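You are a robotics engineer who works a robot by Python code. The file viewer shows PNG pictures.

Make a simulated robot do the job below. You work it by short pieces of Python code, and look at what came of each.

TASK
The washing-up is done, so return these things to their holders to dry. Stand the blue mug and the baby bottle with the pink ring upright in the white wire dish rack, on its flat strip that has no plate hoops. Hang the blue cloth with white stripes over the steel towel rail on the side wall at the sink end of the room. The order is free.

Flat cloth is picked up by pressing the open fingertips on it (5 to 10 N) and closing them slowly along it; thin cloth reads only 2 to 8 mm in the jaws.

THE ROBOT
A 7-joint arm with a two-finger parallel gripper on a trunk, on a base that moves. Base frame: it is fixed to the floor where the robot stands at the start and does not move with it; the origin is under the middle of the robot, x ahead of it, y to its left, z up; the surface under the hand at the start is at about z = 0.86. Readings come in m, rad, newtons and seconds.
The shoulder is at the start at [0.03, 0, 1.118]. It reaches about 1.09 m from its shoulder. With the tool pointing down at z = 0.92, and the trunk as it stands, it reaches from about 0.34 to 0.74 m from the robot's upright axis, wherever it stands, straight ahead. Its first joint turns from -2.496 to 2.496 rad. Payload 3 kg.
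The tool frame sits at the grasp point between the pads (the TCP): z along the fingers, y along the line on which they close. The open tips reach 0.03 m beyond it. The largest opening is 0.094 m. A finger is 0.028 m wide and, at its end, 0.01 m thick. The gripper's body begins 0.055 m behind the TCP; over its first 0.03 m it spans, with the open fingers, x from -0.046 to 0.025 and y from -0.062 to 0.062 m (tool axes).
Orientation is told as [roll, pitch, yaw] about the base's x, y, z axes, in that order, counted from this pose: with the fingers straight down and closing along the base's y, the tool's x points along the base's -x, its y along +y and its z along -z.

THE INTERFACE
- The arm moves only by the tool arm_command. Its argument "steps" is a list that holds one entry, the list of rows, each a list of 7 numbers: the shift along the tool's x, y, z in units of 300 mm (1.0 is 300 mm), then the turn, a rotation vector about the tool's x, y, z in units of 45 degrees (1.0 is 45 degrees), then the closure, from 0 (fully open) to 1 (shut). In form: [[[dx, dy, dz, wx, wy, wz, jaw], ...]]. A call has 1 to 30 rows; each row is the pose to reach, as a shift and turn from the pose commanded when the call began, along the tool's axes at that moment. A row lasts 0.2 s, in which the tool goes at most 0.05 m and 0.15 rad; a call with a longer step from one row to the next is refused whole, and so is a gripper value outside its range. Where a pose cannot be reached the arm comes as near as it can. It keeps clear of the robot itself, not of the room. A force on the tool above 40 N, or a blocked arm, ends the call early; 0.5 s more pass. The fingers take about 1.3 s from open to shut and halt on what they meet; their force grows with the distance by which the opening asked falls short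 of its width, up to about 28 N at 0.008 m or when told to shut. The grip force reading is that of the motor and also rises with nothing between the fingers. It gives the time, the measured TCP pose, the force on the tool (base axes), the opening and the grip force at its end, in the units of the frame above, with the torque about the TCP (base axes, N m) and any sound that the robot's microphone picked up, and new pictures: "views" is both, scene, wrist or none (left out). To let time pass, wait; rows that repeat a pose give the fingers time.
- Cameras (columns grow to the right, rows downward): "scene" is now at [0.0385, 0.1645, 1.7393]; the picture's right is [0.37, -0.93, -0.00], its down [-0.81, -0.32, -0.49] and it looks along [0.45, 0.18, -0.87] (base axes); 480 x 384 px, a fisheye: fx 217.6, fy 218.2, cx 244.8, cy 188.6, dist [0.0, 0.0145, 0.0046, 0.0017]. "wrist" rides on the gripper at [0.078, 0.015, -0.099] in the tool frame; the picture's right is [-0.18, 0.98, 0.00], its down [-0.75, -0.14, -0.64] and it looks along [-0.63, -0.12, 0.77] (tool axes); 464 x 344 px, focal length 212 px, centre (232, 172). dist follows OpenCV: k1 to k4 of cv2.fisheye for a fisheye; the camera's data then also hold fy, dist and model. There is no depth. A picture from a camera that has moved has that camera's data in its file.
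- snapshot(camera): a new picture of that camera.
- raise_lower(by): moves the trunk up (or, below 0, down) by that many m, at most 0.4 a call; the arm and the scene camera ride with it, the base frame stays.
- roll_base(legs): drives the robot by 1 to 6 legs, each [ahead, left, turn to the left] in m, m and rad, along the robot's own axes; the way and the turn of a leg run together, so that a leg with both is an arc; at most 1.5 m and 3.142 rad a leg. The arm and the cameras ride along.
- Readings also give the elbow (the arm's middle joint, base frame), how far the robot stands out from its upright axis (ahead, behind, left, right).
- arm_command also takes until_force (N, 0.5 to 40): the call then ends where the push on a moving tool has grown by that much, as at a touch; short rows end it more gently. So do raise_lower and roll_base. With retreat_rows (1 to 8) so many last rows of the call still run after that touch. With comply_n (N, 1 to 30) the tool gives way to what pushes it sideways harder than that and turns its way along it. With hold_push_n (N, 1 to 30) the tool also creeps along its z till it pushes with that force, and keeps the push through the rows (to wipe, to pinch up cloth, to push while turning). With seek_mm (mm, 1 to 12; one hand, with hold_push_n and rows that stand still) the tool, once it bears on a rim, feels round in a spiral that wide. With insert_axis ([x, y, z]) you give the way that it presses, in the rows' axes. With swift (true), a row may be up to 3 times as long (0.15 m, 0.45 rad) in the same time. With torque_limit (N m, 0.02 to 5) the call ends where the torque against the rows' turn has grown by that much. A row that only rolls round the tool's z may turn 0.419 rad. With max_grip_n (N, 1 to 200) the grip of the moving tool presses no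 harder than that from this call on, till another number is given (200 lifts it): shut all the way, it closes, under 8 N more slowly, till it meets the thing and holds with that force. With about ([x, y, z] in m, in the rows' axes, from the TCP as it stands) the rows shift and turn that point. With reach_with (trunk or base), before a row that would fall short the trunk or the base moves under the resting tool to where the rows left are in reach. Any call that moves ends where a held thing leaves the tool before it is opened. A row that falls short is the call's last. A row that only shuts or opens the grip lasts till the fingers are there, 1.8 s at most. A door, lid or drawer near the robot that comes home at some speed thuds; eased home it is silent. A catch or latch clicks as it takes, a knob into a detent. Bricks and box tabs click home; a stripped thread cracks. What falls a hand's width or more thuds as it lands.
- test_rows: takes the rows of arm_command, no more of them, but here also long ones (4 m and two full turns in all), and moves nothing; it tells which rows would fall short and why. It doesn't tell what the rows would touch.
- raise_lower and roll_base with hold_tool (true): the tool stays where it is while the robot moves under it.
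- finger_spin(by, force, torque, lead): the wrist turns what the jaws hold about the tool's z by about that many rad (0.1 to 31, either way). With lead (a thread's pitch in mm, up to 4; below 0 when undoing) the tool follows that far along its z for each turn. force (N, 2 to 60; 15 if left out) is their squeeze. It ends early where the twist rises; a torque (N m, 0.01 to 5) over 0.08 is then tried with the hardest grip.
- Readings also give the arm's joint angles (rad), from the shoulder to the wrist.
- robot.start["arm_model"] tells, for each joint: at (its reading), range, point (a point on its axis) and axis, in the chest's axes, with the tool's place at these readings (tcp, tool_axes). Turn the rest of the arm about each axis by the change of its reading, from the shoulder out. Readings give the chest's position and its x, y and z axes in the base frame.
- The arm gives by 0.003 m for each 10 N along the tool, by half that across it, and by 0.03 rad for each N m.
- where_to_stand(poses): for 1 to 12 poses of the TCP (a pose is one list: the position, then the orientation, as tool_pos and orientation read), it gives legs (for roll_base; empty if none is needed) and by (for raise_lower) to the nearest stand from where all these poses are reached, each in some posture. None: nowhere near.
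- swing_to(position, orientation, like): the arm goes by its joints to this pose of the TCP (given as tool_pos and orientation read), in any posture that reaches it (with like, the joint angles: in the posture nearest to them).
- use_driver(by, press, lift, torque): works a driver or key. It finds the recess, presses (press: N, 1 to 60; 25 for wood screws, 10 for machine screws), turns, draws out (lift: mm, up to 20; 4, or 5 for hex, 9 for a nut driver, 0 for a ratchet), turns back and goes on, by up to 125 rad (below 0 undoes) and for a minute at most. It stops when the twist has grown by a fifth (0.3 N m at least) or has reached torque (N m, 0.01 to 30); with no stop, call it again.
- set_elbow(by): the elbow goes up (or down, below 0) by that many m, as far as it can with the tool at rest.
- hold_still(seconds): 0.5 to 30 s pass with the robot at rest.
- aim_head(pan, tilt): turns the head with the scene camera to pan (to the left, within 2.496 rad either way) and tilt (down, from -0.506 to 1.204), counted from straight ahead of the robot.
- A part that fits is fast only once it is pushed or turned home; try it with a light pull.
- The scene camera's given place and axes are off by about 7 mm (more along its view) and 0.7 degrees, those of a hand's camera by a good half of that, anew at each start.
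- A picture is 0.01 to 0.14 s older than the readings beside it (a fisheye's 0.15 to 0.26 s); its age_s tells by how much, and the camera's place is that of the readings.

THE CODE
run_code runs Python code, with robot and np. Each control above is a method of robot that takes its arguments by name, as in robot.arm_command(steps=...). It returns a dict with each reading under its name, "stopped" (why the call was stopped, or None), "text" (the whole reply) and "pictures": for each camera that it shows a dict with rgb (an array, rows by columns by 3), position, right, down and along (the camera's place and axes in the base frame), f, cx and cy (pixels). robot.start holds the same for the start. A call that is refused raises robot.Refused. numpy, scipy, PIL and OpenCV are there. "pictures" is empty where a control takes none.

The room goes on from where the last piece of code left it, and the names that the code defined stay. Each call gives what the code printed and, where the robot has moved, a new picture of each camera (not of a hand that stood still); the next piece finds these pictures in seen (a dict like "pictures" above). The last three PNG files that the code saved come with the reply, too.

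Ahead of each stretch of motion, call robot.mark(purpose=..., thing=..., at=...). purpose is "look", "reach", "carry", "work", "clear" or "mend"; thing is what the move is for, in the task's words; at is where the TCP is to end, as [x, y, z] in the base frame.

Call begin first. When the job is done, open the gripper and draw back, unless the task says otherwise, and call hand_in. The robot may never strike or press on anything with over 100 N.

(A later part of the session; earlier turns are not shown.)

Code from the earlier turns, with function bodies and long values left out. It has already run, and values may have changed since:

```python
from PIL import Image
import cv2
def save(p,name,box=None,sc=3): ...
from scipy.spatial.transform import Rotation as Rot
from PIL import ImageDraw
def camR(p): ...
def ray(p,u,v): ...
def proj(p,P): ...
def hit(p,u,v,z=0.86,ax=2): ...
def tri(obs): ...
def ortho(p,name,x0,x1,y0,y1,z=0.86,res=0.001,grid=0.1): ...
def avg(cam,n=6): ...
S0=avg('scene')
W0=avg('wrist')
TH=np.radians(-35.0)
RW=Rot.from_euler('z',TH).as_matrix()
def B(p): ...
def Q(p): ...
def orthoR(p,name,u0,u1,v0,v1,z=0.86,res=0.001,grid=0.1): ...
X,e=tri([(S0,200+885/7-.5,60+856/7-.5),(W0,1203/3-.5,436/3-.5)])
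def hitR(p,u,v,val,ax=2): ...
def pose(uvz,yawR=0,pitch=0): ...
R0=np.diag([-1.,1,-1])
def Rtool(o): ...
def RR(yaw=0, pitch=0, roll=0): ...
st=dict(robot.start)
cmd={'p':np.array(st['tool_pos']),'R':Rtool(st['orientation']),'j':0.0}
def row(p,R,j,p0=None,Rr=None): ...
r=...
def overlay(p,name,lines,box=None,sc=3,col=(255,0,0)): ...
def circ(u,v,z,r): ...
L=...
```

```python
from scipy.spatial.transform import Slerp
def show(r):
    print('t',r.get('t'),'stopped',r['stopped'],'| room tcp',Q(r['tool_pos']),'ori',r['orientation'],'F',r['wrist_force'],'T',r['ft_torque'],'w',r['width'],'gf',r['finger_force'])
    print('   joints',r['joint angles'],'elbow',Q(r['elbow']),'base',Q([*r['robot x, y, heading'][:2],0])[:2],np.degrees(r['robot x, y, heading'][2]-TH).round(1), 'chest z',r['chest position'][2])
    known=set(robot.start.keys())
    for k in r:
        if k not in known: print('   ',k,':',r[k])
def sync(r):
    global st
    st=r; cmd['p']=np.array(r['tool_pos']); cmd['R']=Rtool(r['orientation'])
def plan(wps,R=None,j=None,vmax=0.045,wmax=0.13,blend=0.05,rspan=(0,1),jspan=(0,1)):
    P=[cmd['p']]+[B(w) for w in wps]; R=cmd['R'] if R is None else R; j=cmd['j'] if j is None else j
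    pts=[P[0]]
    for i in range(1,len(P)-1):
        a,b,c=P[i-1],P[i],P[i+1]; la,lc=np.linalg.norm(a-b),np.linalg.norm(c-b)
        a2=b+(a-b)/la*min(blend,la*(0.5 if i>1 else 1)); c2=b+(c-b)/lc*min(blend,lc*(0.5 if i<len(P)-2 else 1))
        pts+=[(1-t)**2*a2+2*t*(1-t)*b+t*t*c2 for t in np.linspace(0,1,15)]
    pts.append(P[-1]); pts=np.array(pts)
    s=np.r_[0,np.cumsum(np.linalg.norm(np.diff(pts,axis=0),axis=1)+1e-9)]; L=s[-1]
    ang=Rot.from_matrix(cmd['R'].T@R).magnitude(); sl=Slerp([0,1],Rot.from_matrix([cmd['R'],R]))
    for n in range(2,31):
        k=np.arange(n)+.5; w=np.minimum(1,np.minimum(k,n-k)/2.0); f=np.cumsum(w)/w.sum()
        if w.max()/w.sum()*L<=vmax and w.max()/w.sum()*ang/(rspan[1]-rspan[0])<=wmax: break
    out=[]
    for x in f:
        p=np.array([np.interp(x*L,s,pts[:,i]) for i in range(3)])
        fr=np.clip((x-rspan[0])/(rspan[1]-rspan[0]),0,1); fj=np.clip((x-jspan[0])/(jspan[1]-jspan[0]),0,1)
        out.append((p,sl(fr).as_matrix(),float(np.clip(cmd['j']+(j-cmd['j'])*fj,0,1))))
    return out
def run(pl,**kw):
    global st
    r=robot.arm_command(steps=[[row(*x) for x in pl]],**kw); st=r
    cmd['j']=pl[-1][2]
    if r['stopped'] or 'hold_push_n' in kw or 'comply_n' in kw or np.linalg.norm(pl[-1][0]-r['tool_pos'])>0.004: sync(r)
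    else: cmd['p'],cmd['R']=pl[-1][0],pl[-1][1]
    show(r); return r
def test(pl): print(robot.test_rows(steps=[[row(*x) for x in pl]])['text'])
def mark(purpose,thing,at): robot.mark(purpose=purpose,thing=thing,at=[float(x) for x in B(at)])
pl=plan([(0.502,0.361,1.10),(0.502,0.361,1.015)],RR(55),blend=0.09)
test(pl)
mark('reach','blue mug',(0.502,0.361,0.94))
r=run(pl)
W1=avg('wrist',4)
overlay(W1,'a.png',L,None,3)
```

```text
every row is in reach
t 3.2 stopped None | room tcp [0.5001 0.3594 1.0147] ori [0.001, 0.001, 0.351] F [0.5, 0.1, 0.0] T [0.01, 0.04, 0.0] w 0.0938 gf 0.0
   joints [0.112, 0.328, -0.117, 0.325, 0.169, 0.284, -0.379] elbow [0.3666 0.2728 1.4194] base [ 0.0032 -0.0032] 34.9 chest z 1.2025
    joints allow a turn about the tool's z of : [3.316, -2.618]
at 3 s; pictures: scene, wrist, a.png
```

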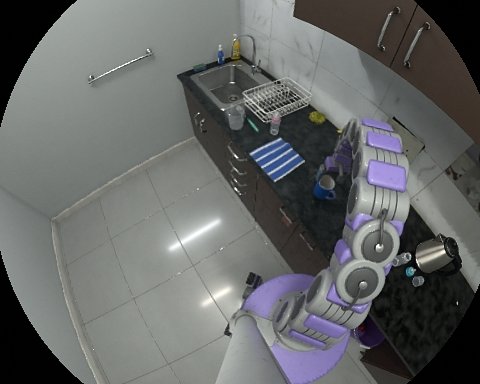

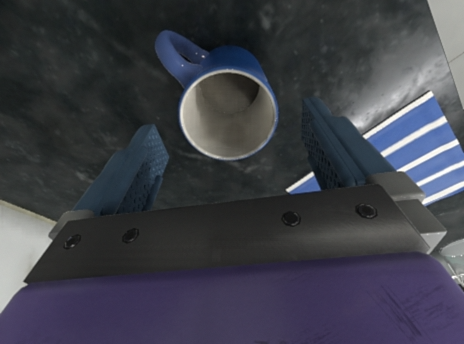

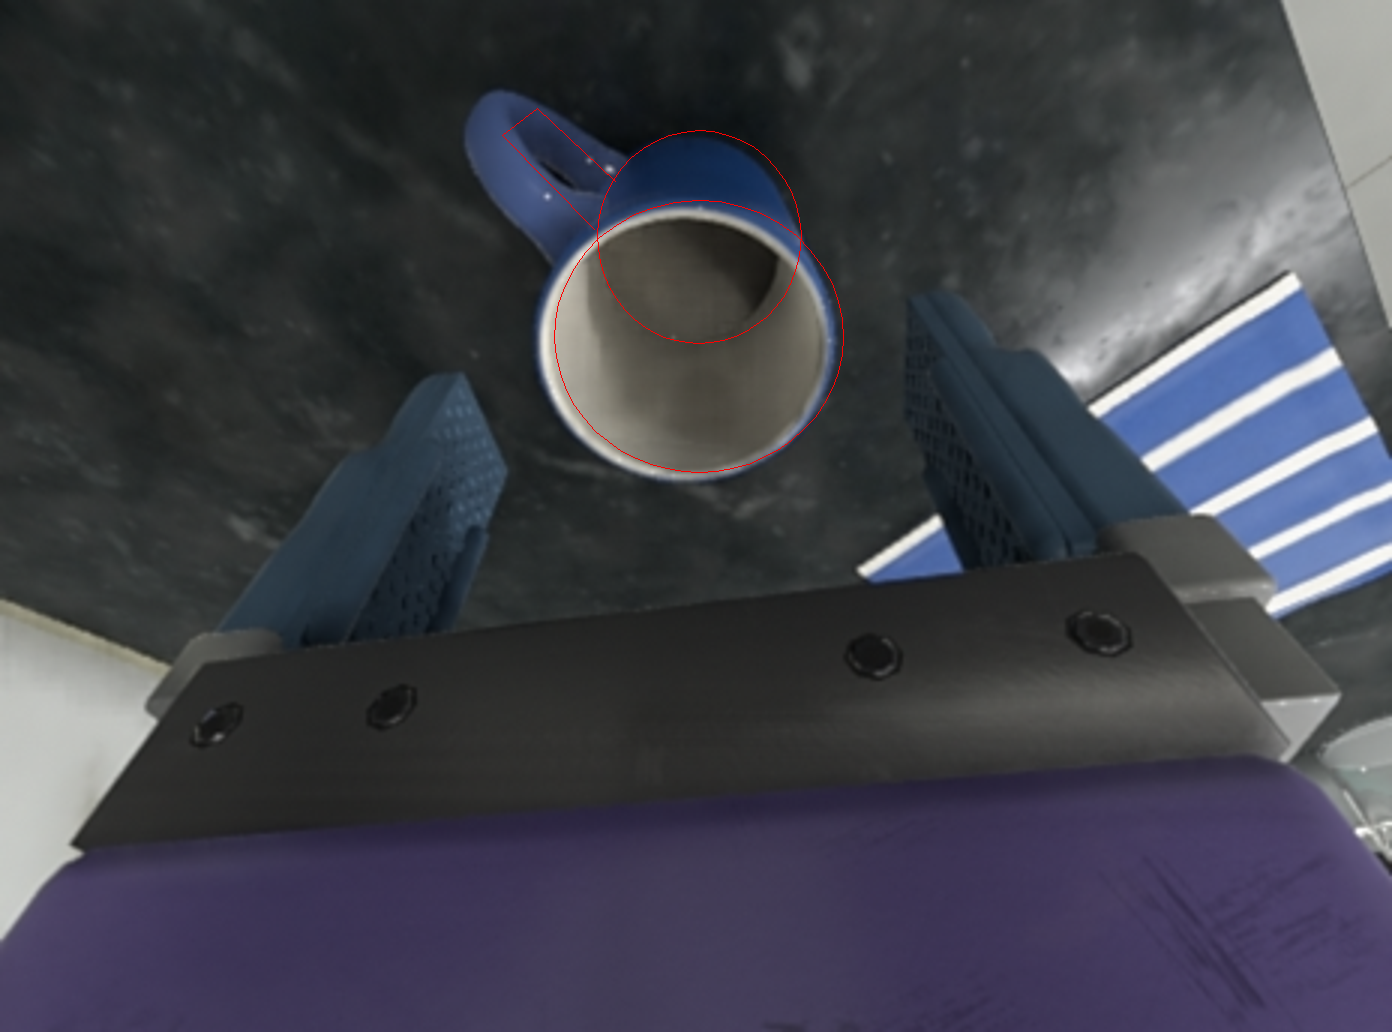

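```python
from scipy.optimize import least_squares
def toolpts(P,s=None):
    s=st if s is None else s
    return np.array(s['tool_pos'])+np.asarray(P,float)@Rtool(s['orientation']).T
print((proj(W1,toolpts([[.01,-.047,.03],[-.01,-.047,.03],[.01,.047,.03],[-.01,.047,.03]]))+.5)*3)
e1=np.array([(535,340),(560,262),(620,216),(690,205),(760,222),(815,268),(837,340),(812,424),(750,469),(685,480),(615,463),(558,412)])/3-.5
e0=np.array([(372,575),(450,460),(560,385),(700,352),(800,375),(850,470),(790,590),(660,690),(530,727)])/9-.5+[335,85]
def res(x):
    return [np.linalg.norm(hitR(p,*q,x[2])[:2]-x[:2])-x[3] for p,E in((W1,e1),(W0,e0)) for q in E]
f=least_squares(res,[.5,.36,.953,.04]);print(f.x,np.abs(f.fun).max())
print('cloth corners',hitR(W1,857/3-.5,572/3-.5,0.862),hitR(W1,1293/3-.5,271/3-.5,0.862),'edge',hitR(W1,1283/3,0,.86),hitR(W1,1390/3,285/3,.86))
X,e=tri([(W1,857/3-.5,572/3-.5),(W0,1234/3-.5,514/3-.5)]);print(Q(X),e)
```

```text
[[484.7637 407.8415]
 [516.1446 476.181 ]
 [897.6013 337.7852]
 [896.3439 417.3063]]
[0.501  0.3582 0.9601 0.0393] 0.002076724414749584
cloth corners [0.5612 0.5455 0.862 ] [0.3429 0.5319 0.862 ] edge [0.32  0.439 0.86 ] [0.3164 0.5685 0.86  ]
[0.5553 0.5329 0.8759] [array([-0.1,  0.3]), array([ 0. , -0.2])]
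at 3 s; pictures: none, as the robot has not moved
```

```python
sync(st)
mark('reach','blue mug',(0.5025,0.360,0.944))
r=run(plan([(0.5025,0.360,1.0),(0.5025,0.360,0.944)],RR(55),vmax=0.02))
if not r['stopped'] and abs(r['wrist_force'][2])<3:
    r=run([(cmd['p'],cmd['R'],1.0)])
    if 0.07<r['width']<0.085:
        ZG_mug=r['tool_pos'][2]
        mark('carry','blue mug',(0.49,0.36,1.14))
        r=run(plan([(0.5025,0.360,1.05),(0.48,0.345,1.14)],vmax=0.04))
```

```text
t 5.1 stopped None | room tcp [0.5024 0.3606 0.9435] ori [0.001, 0.002, 0.351] F [0.3, 0.7, 1.2] T [0.01, 0.0, -0.02] w 0.0938 gf 0.1
   joints [0.122, 0.375, -0.124, 0.316, 0.154, 0.246, -0.363] elbow [0.3854 0.2796 1.3627] base [ 0.0032 -0.0032] 34.9 chest z 1.2024
    joints allow a turn about the tool's z of : [3.316, -2.618]
t 6.8 stopped None | room tcp [0.5031 0.3608 0.9447] ori [0.001, 0.001, 0.351] F [0.3, -0.4, -0.4] T [0.02, -0.02, 0.0] w 0.0813 gf 27.7
   joints [0.122, 0.375, -0.122, 0.316, 0.154, 0.246, -0.363] elbow [0.3851 0.2832 1.363 ] base [ 0.0032 -0.0032] 34.9 chest z 1.2024
    mean force : [-0.25, -0.08, -0.02]
    joints allow a turn about the tool's z of : [3.316, -2.618]
t 8.5 stopped stopped in row 6: the held thing left the tool; the commanded pose is now the measured one | room tcp [0.4854 0.3502 1.1171] ori [-0.006, -0.004, 0.349] F [0.8, 0.5, -0.1] T [0.02, 0.0, -0.02] w 0.0201 gf 0.0
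   joints [0.091, 0.255, -0.099, 0.337, 0.162, 0.339, -0.387] elbow [0.3339 0.2499 1.5019] base [ 0.0032 -0.0033] 34.9 chest z 1.2024
    joints allow a turn about the tool's z of : [3.491, -2.793]
    stopped in row 6 : the held thing left the tool; the commanded pose is now the measured one
at 9 s; pictures: scene, wrist
```

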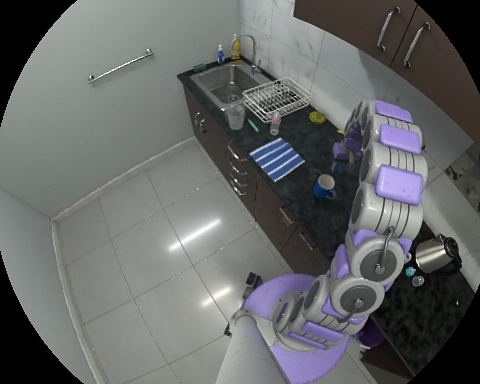

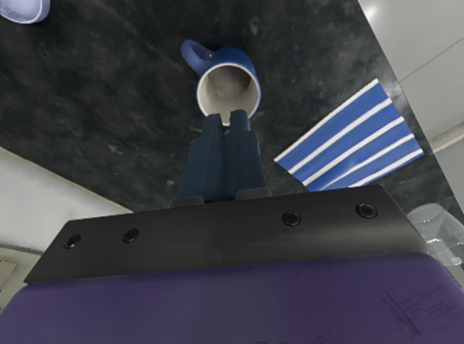

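```python
print(r['text'])
W2=avg('wrist',4);S2=avg('scene',6)
rs=robot.snapshot(camera='wrist');print(rs['text'])
L=[circ(.5025,.360,.955,.0405),circ(.5025,.360,.86,.0405),B([[.5025,.32,.935],[.5025,.285,.93],[.5025,.285,.885],[.5025,.32,.88]])]
overlay(W2,'a.png',L,(150,20,310,220),6)
overlay(W1,'b.png',L,(130,10,330,210),6)
im=np.hstack([S0['rgb'][168:208,305:345],S2['rgb'][168:208,305:345]]);Image.fromarray(im).resize((1280,640),Image.BICUBIC).save('c.png')
```

```text
t: 8.5
tool_pos: [0.5985, 0.0084, 1.1171]
orientation: [-0.006, -0.004, 0.349]
wrist_force: [0.8, 0.5, -0.1]
ft_torque: [0.02, 0.0, -0.02]
width: 0.0201
finger_force: 0.0
joint angles: [0.091, 0.255, -0.099, 0.337, 0.162, 0.339, -0.387]
elbow: [0.4169, 0.0132, 1.5019]
joints allow a turn about the tool's z of: [3.491, -2.793]
trunk travel left (down, up): [-0.21, 0.18]
robot x, y, heading: [0.0007, -0.0045, -0.001]
stands out: [0.651, 0.284, 0.256, 0.256]
chest position: [0.003, 0.0, 1.2024]
chest axes: [[1.0, 0.0, -0.0028], [0.0, 1.0, -0.0007], [0.0028, 0.0007, 1.0]]
head pan, tilt: [0.382, 1.058]
stopped in row 6: the held thing left the tool; the commanded pose is now the measured one
taken
at 9 s; pictures: a.png, b.png, c.png
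```

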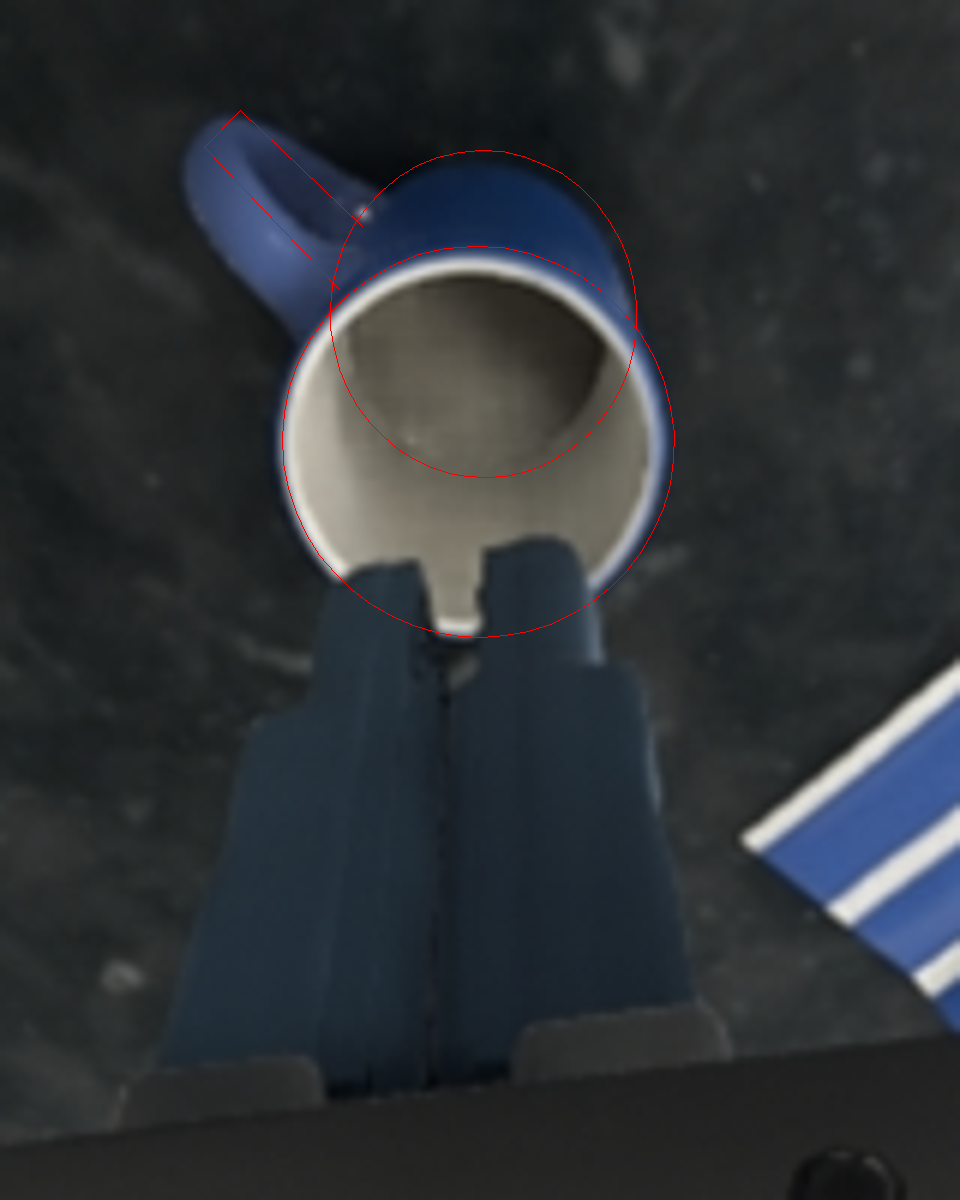

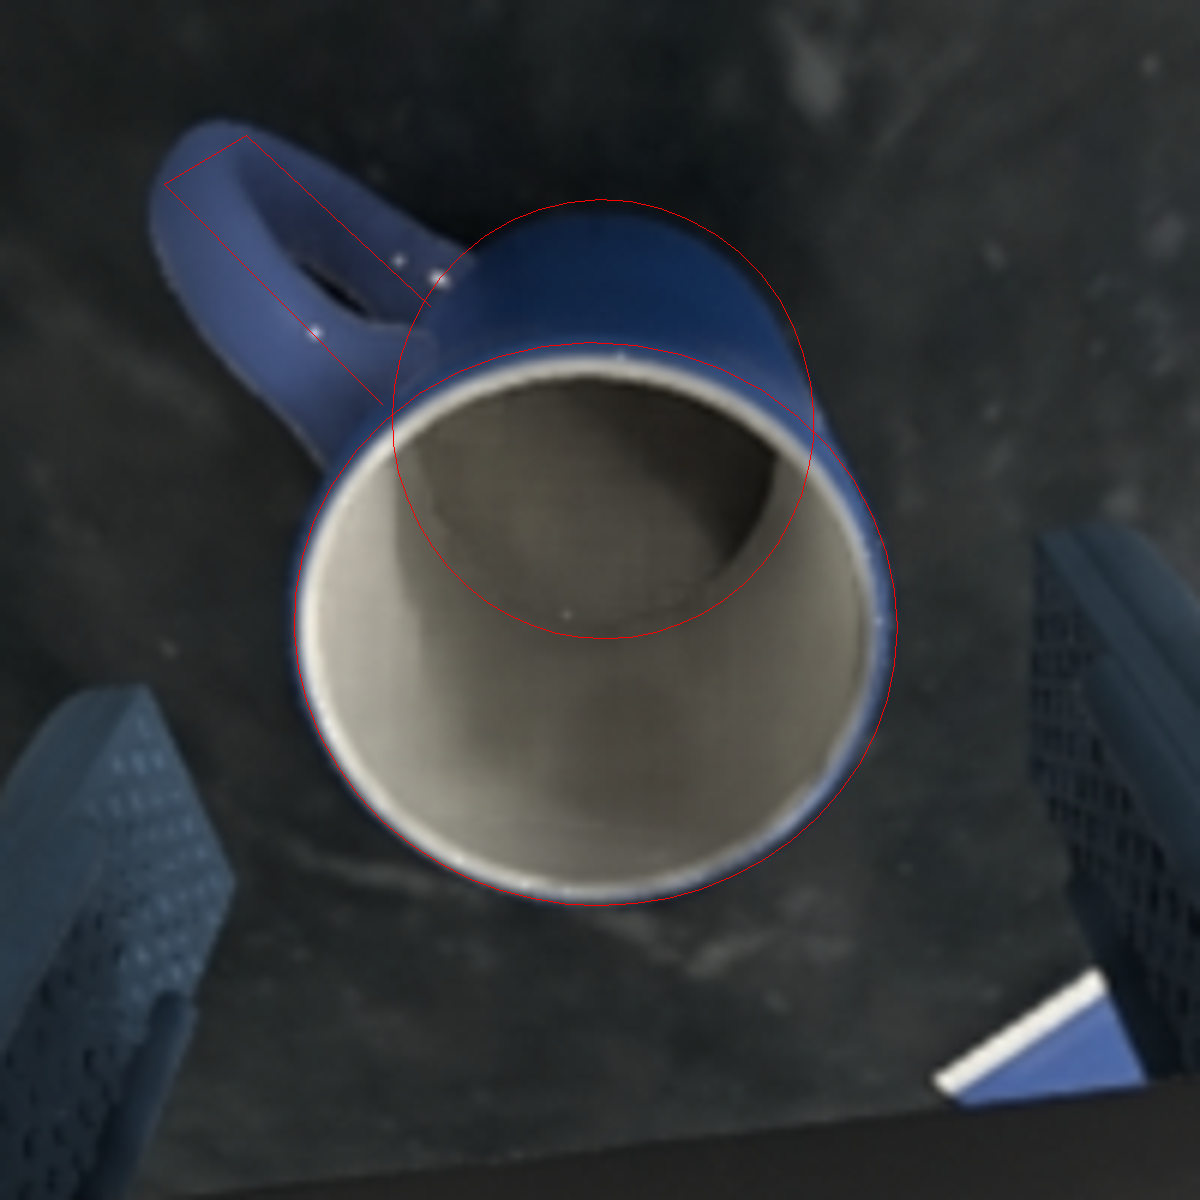

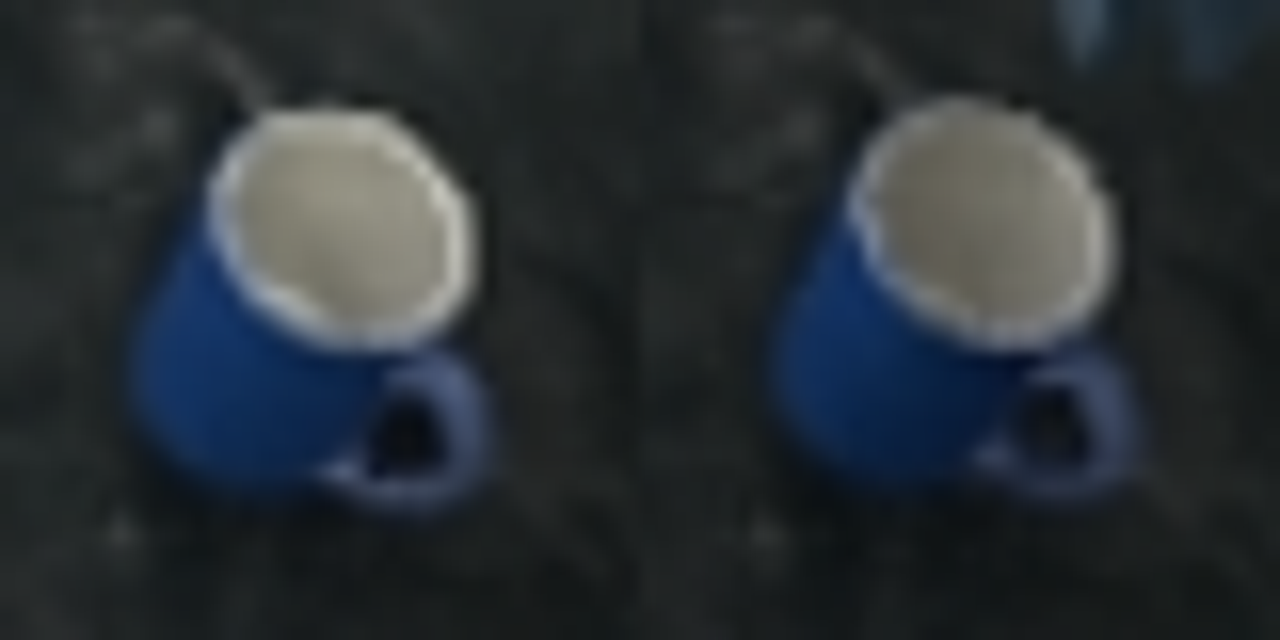

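```python
mark('mend','blue mug',(0.503,0.360,0.928))
cmd['j']=0.0
r=run(plan([(0.503,0.360,1.05),(0.503,0.360,1.0)],RR(55),j=0.0,vmax=0.018)+[(B((0.503,0.360,z)),RR(55),0.0) for z in (0.985,0.965,0.945,0.932,0.928)])
if not r['stopped'] and abs(r['wrist_force'][2])<3:
    r=run([(cmd['p'],cmd['R'],1.0)],views='wrist')
    Wg=r['pictures']['wrist']; ZG_mug=r['tool_pos'][2]
    if 0.07<r['width']<0.085:
        mark('carry','blue mug',(0.503,0.36,0.948))
        pl=plan([(0.503,0.360,0.948)],vmax=0.005)
        r=run(pl+[pl[-1]]*3,views='wrist')
        im=np.hstack([Wg['rgb'],r['pictures']['wrist']['rgb']]);Image.fromarray(im).resize((1856,688),Image.BICUBIC).save('a.png')
```

```text
t 11.9 stopped None | room tcp [0.5038 0.3591 0.9284] ori [-0.003, 0.0, 0.349] F [-0.4, 0.4, 0.2] T [0.06, -0.02, -0.01] w 0.094 gf 0.1
   joints [0.112, 0.387, -0.11, 0.314, 0.129, 0.237, -0.356] elbow [0.3927 0.2818 1.3508] base [ 0.0032 -0.0032] 34.9 chest z 1.2024
    joints allow a turn about the tool's z of : [3.316, -2.618]
t 13.6 stopped None | room tcp [0.5037 0.3592 0.9283] ori [-0.004, 0.001, 0.35] F [1.6, 0.2, 4.1] T [-0.15, -0.09, 0.0] w 0.0827 gf 27.4
   joints [0.112, 0.387, -0.112, 0.314, 0.127, 0.237, -0.353] elbow [0.3903 0.2826 1.3475] base [ 0.0032 -0.0032] 34.9 chest z 1.2025
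    mean force : [0.04, 0.12, 1.15]
    joints allow a turn about the tool's z of : [3.316, -2.618]
t 15.7 stopped None | room tcp [0.5028 0.3602 0.9469] ori [0.0, 0.001, 0.349] F [0.3, 0.4, -3.0] T [0.03, 0.03, 0.02] w 0.0829 gf 28.5
   joints [0.106, 0.375, -0.106, 0.316, 0.133, 0.248, -0.361] elbow [0.3878 0.2799 1.3643] base [ 0.0032 -0.0032] 34.9 chest z 1.2024
    mean force : [0.25, -0.12, -2.74]
    joints allow a turn about the tool's z of : [3.316, -2.618]
at 16 s; pictures: scene, wrist, a.png
```

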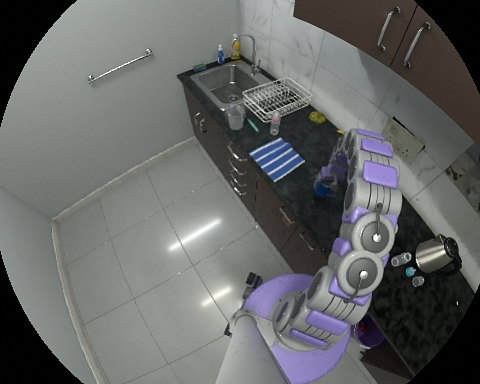

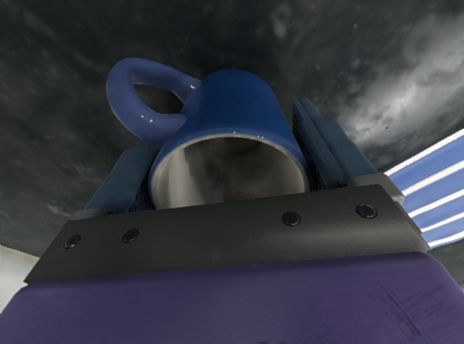

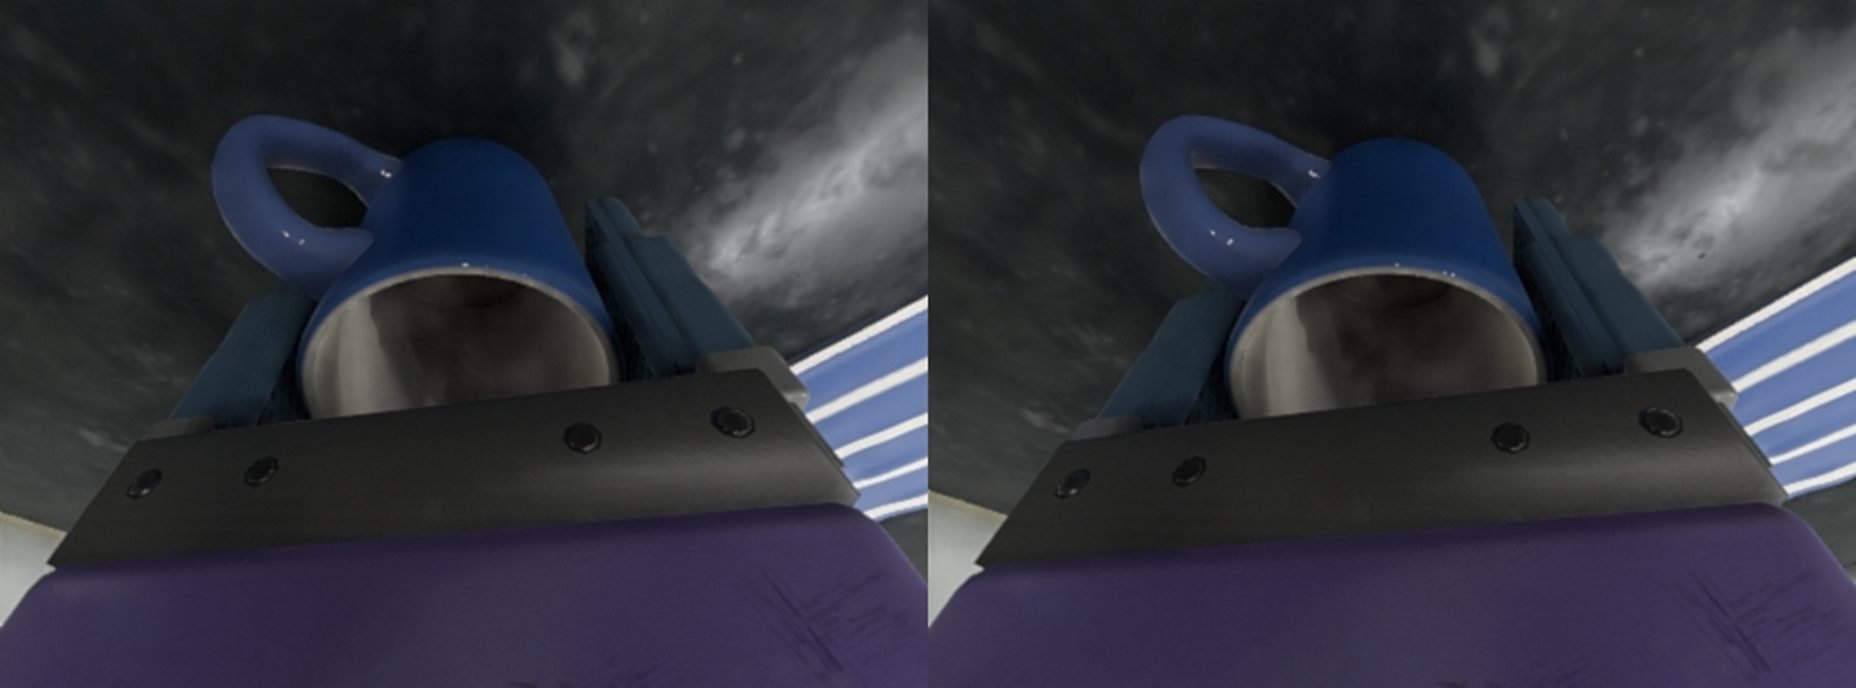

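```python
def mugshift(p):
    a=cv2.cvtColor(np.asarray(Wg['rgb']).astype(np.uint8),cv2.COLOR_RGB2GRAY)[120:160,170:290]
    b=cv2.cvtColor(np.asarray(p['rgb']).astype(np.uint8),cv2.COLOR_RGB2GRAY)[90:190,140:320]
    m=cv2.matchTemplate(b,a,cv2.TM_CCOEFF_NORMED);_,mx,_,loc=cv2.minMaxLoc(m);return np.array(loc)-30,mx
def leg_to(u,v,hdeg,frm=None):
    x,y,h=st['robot x, y, heading'] if frm is None else frm
    d=B((u,v,0))[:2]-[x,y]; t=TH+np.radians(hdeg)-h
    a=-(h+t/2); k=1 if abs(t)<1e-6 else (t/2)/np.sin(t/2)
    return [float(k*(np.cos(a)*d[0]-np.sin(a)*d[1])),float(k*(np.sin(a)*d[0]+np.cos(a)*d[1])),float(t)]
mark('carry','blue mug',(0.485,0.335,1.11))
r=run(plan([(0.503,0.360,1.0),(0.485,0.335,1.11)],vmax=0.02),views='wrist')
sh=mugshift(r['pictures']['wrist']);print(sh)
if not r['stopped'] and np.abs(sh[0]).max()<=2:
    lg=leg_to(-0.025,0.81,0);print(lg)
    mark('carry','blue mug',(0.565,0.81,1.11))
    r=robot.roll_base(legs=[lg]);sync(r);show(r)
```

```text
t 18.2 stopped None | room tcp [0.4858 0.3345 1.108 ] ori [0.0, 0.003, 0.349] F [-1.0, 0.1, -2.6] T [-0.02, 0.02, 0.0] w 0.0828 gf 27.9
   joints [0.087, 0.253, -0.077, 0.349, 0.134, 0.328, -0.405] elbow [0.3376 0.2418 1.4946] base [ 0.0032 -0.0032] 34.9 chest z 1.2024
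    joints allow a turn about the tool's z of : [3.491, -2.793]
(array([ 0, -1]), 0.9499432444572449)
[0.2206237729648444, 0.7964741990775452, -0.6098652381980153]
t 22.7 stopped None | room tcp [0.5521 0.7977 1.1091] ori [0.001, 0.001, -0.258] F [1.1, -0.6, -3.1] T [0.03, -0.01, 0.0] w 0.0828 gf 27.7
   joints [0.091, 0.253, -0.075, 0.351, 0.133, 0.326, -0.41] elbow [0.3774 0.8071 1.4987] base [-0.0391  0.8003] -0.1 chest z 1.2017
at 23 s; pictures: scene, wrist
```

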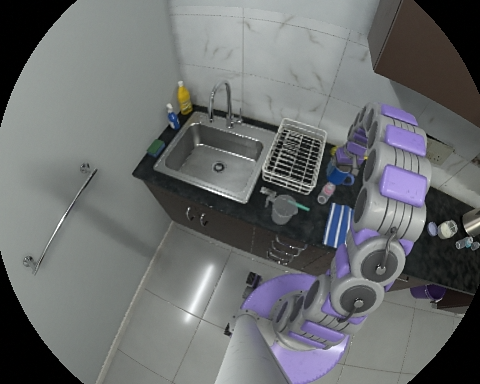

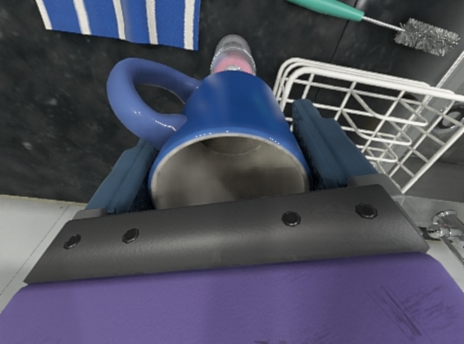

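```python
S3=avg('scene',8);W3=avg('wrist',4);print(mugshift(W3))
save(S3,'a.png',(255,110,345,210),11)
save(W3,'b.png',(200,0,464,220),5)
orthoR(S3,'c.png',0.3,1.05,0.55,1.25,0.875,0.0007,0.05)
```

```text
(array([-2, -1]), 0.7414803504943848)
at 23 s; pictures: a.png, b.png, c.png
```

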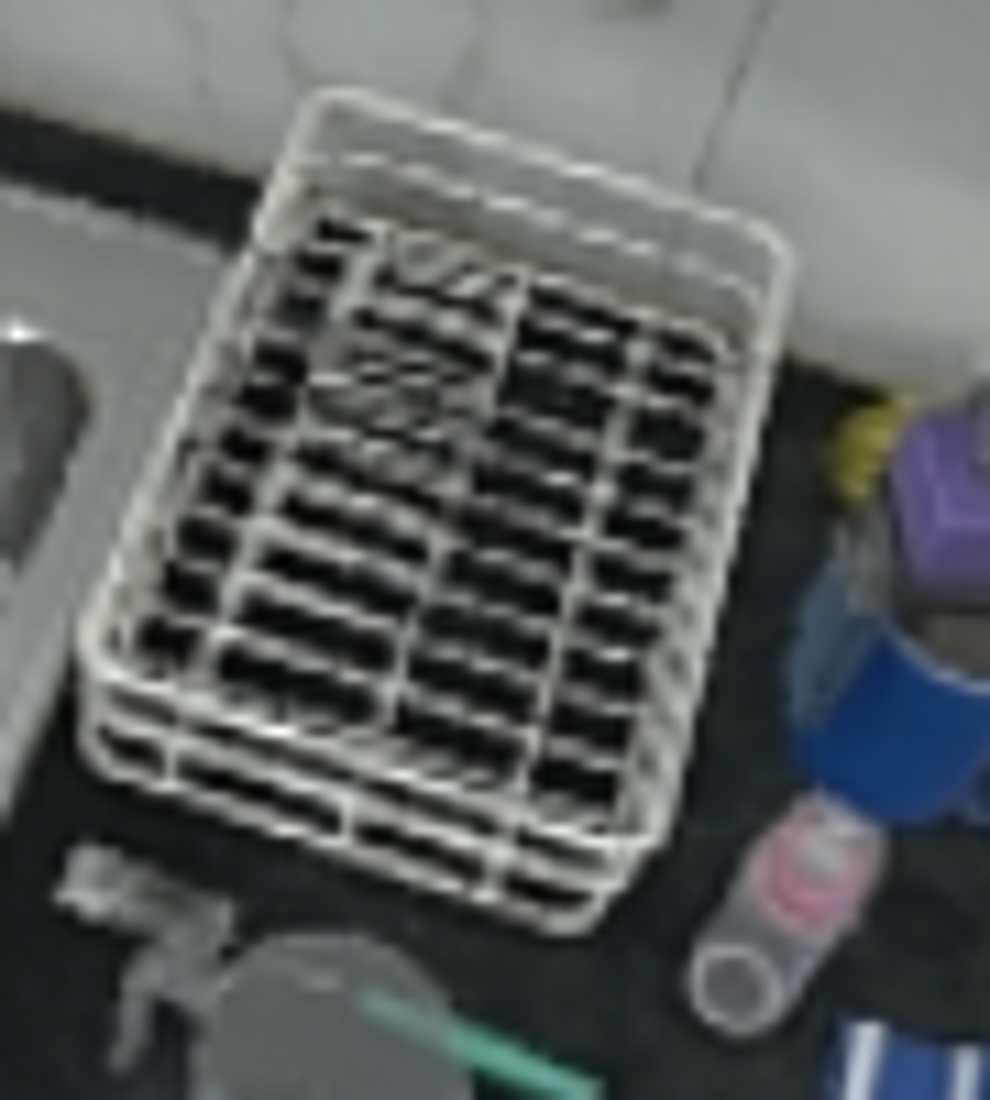

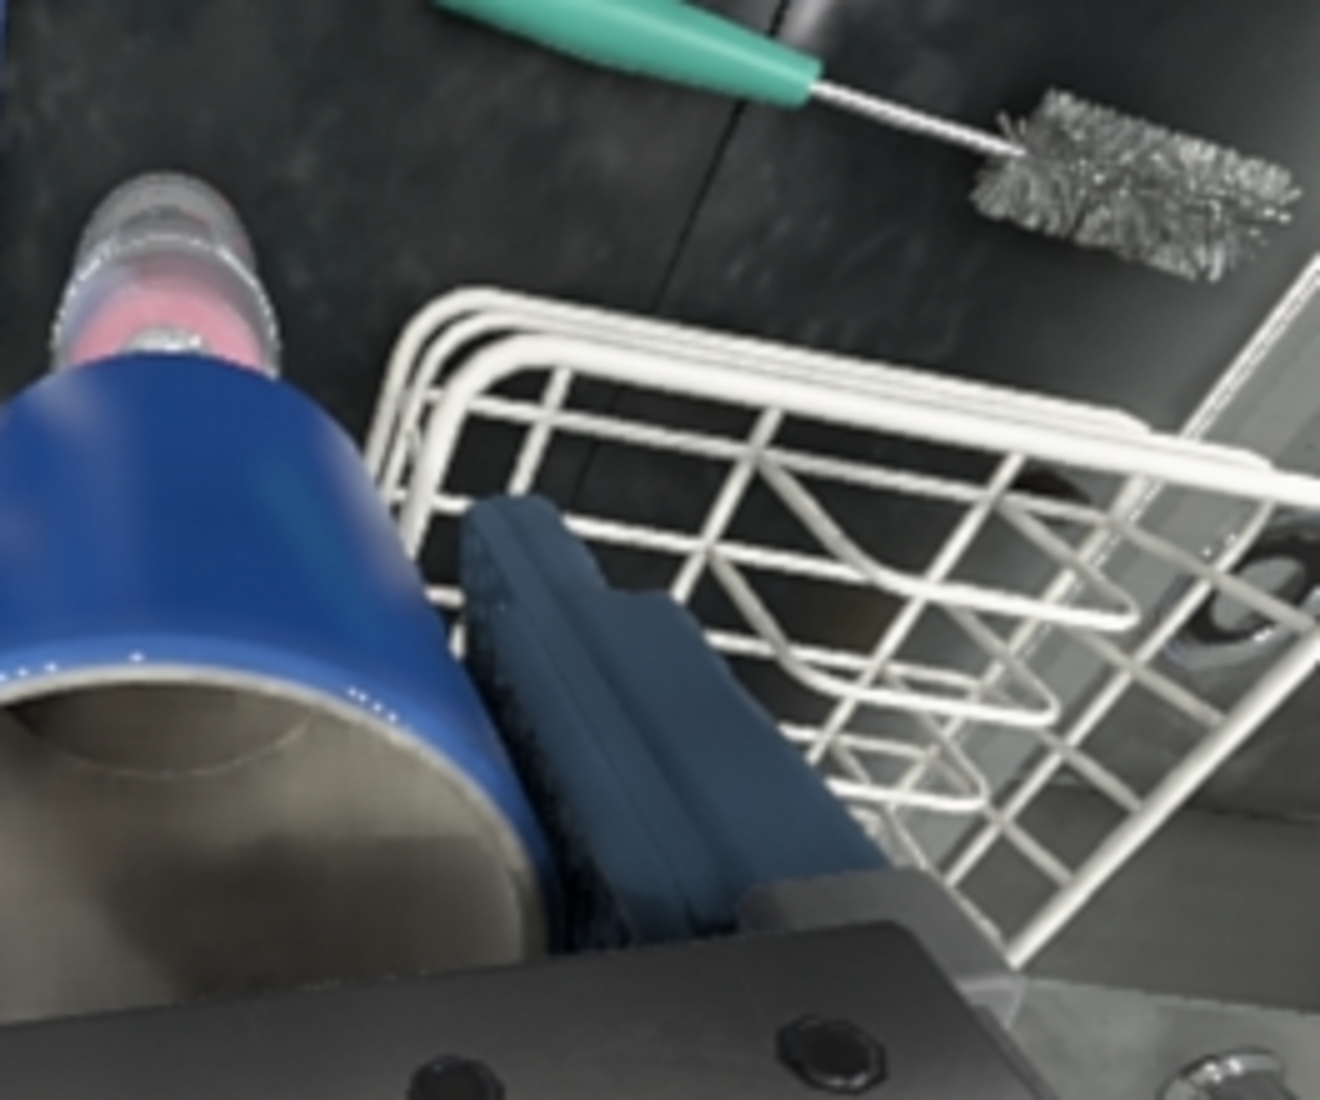

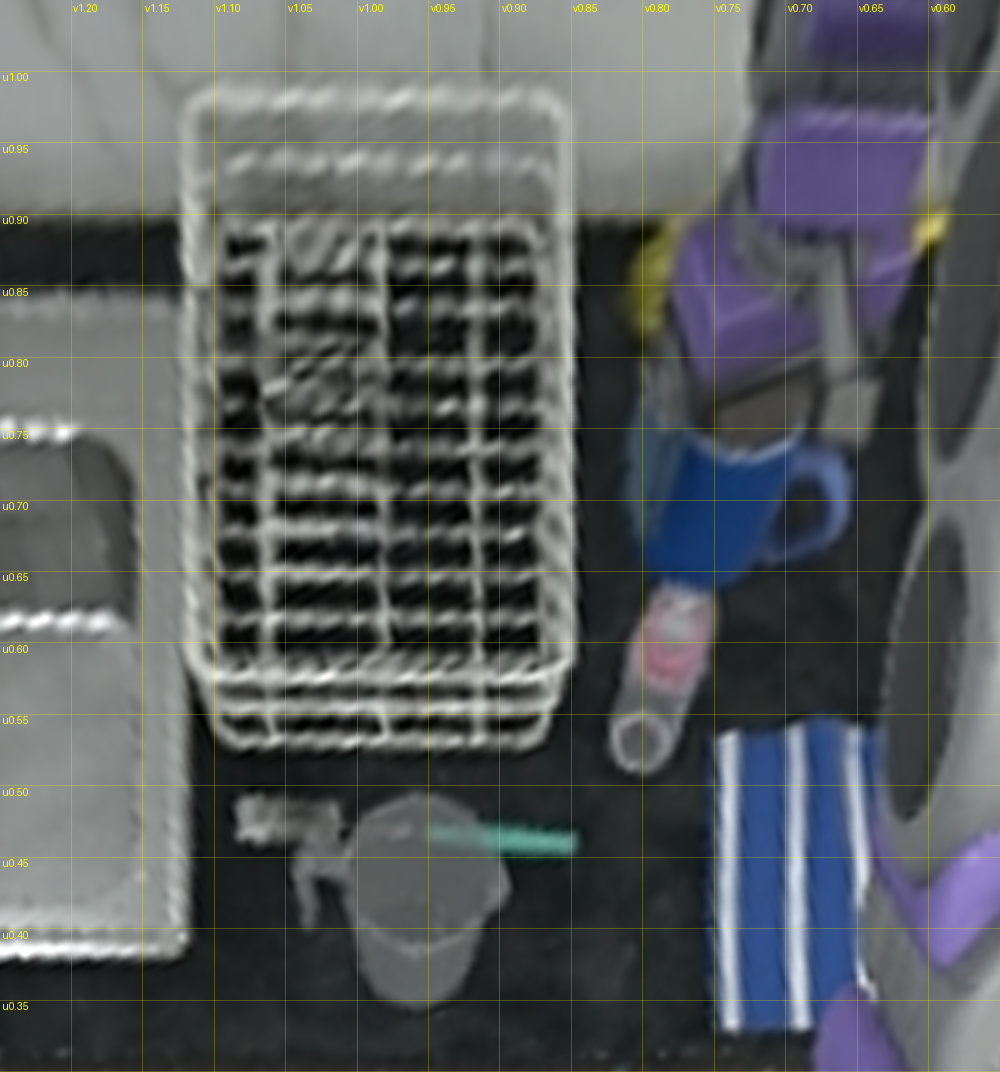

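```python
def w3(x,y): return (200+x/5-.5,y/5-.5)
def s3(x,y): return (255+x/11-.5,110+y/11-.5)
for z in (0.868,0.875,0.882):
    print(z,[hitR(W3,*w3(*q),z)[:2] for q in ((550,415),(755,453),(993,495),(705,545),(928,590),(440,395),(395,495))])
for z in (0.945,0.955,0.965):
    print('top W',z,[hitR(W3,*w3(*q),z)[:2] for q in ((412,540),(445,425),(600,357),(1250,483),(1300,650),(1020,955))])
    print('top S',z,[hitR(S3,*s3(*q),z)[:2] for q in ((670,810),(785,290),(590,843),(130,678),(88,625),(298,120),(550,155))])
print('hoop top',[hitR(W3,*w3(*q),0.935) for q in ((880,580),(1135,620))])
print('bottle',hitR(S3,*s3(735,987),0.863),'brush end',hitR(W3,*w3(815,83),0.868))
X,e=tri([(S3,*s3(735,987)),(S0,235+545/14-.5,70+868/14-.5)]);print('bottom',Q(X),e)
X,e=tri([(S3,*s3(808,880)),(S0,235+570/14-.5,70+688/14-.5)]);print('ring',Q(X),e)
X,e=tri([(S3,*s3(832,818)),(S0,235+583/14-.5,70+595/14-.5)]);print('top',Q(X),e)
print('cloth corner',hitR(W3,198,50,0.862),hitR(S3,*s3(842,1018),0.862))
print(Q(S3['position']),Q(W3['position']))
save(S3,'a.png',(10,150,120,290),8)
save(S3,'b.png',(310,172,346,208),24)
```

```text
0.868 [array([0.5569, 0.9214]), array([0.5572, 0.9904]), array([0.5569, 1.0741]), array([0.5882, 0.9896]), array([0.5906, 1.0738]), array([0.5569, 0.8857]), array([0.5891, 0.8815])]
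0.875 [array([0.5552, 0.9186]), array([0.5555, 0.9862]), array([0.5552, 1.0682]), array([0.5859, 0.9854]), array([0.5882, 1.0679]), array([0.5552, 0.8836]), array([0.5867, 0.8795])]
0.882 [array([0.5535, 0.9158]), array([0.5538, 0.9819]), array([0.5535, 1.0622]), array([0.5836, 0.9812]), array([0.5858, 1.062 ]), array([0.5535, 0.8815]), array([0.5844, 0.8775])]
top W 0.945 [array([0.5739, 0.8676]), array([0.5448, 0.8664]), array([0.5241, 0.8969]), array([0.5249, 1.0706]), array([0.5637, 1.1226]), array([0.6844, 1.1265])]
top S 0.945 [array([0.5564, 0.8585]), array([0.8662, 0.8612]), array([0.5286, 0.8864]), array([0.5313, 1.0813]), array([0.5493, 1.1056]), array([0.8741, 1.1103]), array([0.9048, 0.9887])]
top W 0.955 [array([0.5702, 0.8645]), array([0.5421, 0.8633]), array([0.5223, 0.8927]), array([0.523 , 1.0598]), array([0.5603, 1.1098]), array([0.6764, 1.1135])]
top S 0.955 [array([0.5494, 0.8599]), array([0.8553, 0.8625]), array([0.522 , 0.8874]), array([0.5247, 1.0799]), array([0.5424, 1.1039]), array([0.8631, 1.1085]), array([0.8935, 0.9884])]
top W 0.965 [array([0.5664, 0.8614]), array([0.5395, 0.8602]), array([0.5204, 0.8884]), array([0.5211, 1.049 ]), array([0.5569, 1.097 ]), array([0.6685, 1.1006])]
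top S 0.965 [array([0.5424, 0.8613]), array([0.8444, 0.8639]), array([0.5153, 0.8885]), array([0.518 , 1.0785]), array([0.5355, 1.1021]), array([0.8521, 1.1067]), array([0.8821, 0.9882])]
hoop top [array([0.5674, 1.0022, 0.935 ]), array([0.5665, 1.0809, 0.935 ])]
bottle [0.5387 0.7999 0.863 ] brush end [0.4666 0.9565 0.868 ]
bottom [0.5469 0.7974 0.8511] [array([ 0.1, -0.2]), array([-0.1,  0.1])]
ring [0.5456 0.7972 0.9505] [array([ 0.2, -0.4]), array([-0.3,  0.2])]
top [0.5492 0.8018 0.992 ] [array([ 0.3, -0.6]), array([-0.4,  0.4])]
cloth corner [0.5421 0.7469 0.862 ] [0.5428 0.7499 0.862 ]
[0.0021 0.969  1.7389] [0.4747 0.7848 1.2095]
at 23 s; pictures: a.png, b.png
```

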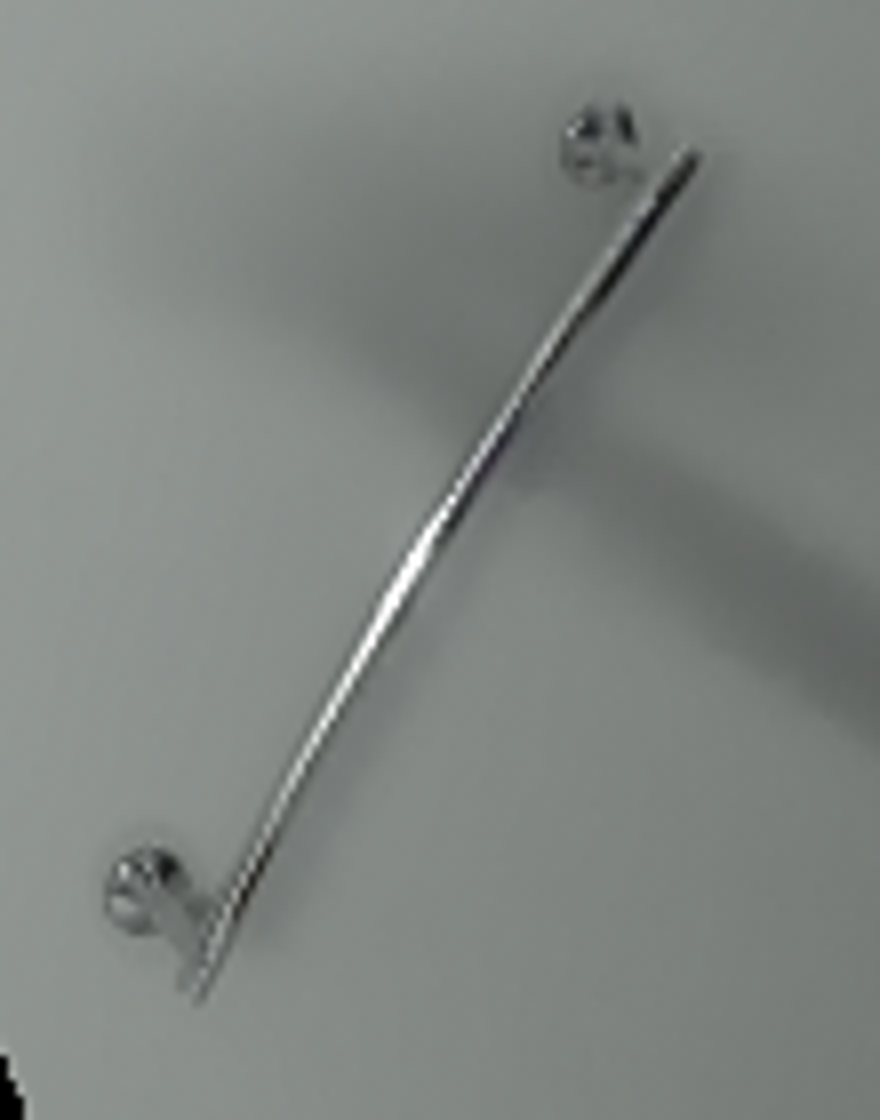

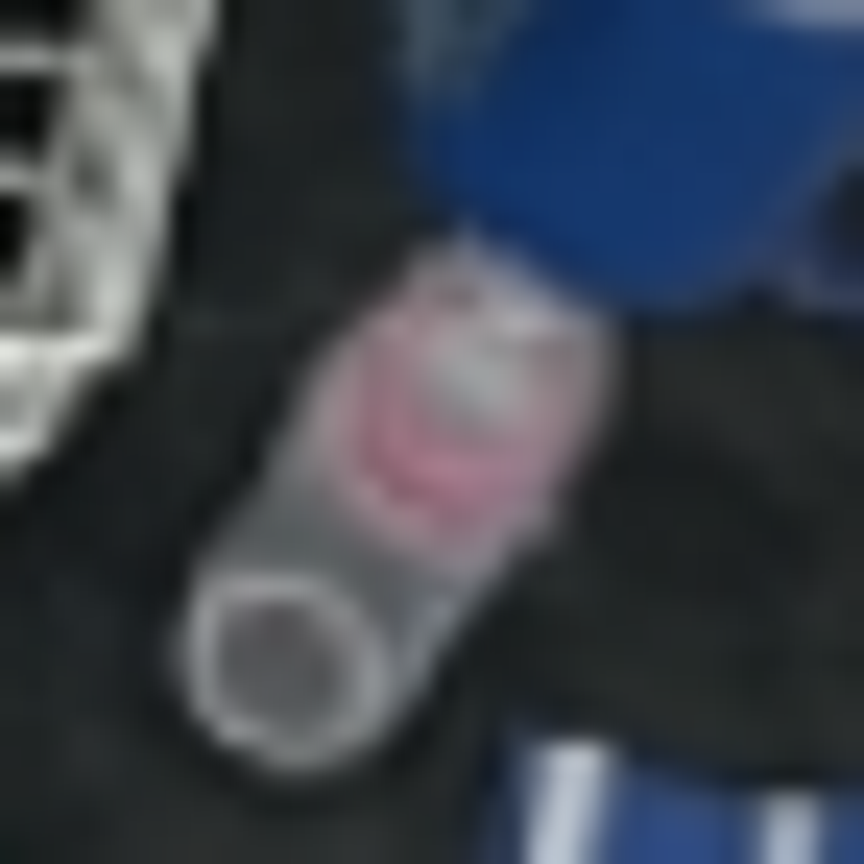

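```python
pl=plan([(0.70,0.926,1.105),(0.70,0.926,1.045)],RR(-60),vmax=0.03,wmax=0.12,blend=0.06)
test(pl+[(B((0.70,0.926,0.94)),RR(-60),1.0)])
mark('carry','blue mug',(0.70,0.926,0.948))
r=run(pl)
S4=avg('scene',6);W4=avg('wrist',4)
def rackL(du=0,dv=0,zf=0.878):
    L=[B([[0.53+du,v+dv,zf],[0.885+du,v+dv,zf]]) for v in (0.872,0.917,0.984,1.064)]
    L+=[B([[u+du,0.872+dv,zf],[u+du,0.984+dv,zf]]) for u in 0.555+0.0305*np.arange(11)]
    L+=[B([[0.89+du,0.863+dv,0.957],[0.522+du,0.863+dv,0.957],[0.522+du,1.107+dv,0.957],[0.89+du,1.107+dv,0.957]])]
    return L
overlay(W4,'a.png',rackL()+[circ(.70,.926,.88,.041)],None,3)
save(S4,'b.png',(255,90,355,210),9)
```

```text
every row is in reach
t 26.0 stopped None | room tcp [0.6999 0.9283 1.0456] ori [-0.006, 0.002, -1.659] F [-0.8, -0.2, -2.9] T [-0.01, 0.0, 0.0] w 0.0828 gf 27.4
   joints [-0.058, 0.482, -0.079, 0.033, 0.021, 0.52, 1.264] elbow [0.4812 0.88   1.3425] base [-0.0391  0.8005] -0.1 chest z 1.2031
    joints allow a turn about the tool's z of : [1.745, -4.189]
at 26 s; pictures: scene, wrist, a.png, b.png
```

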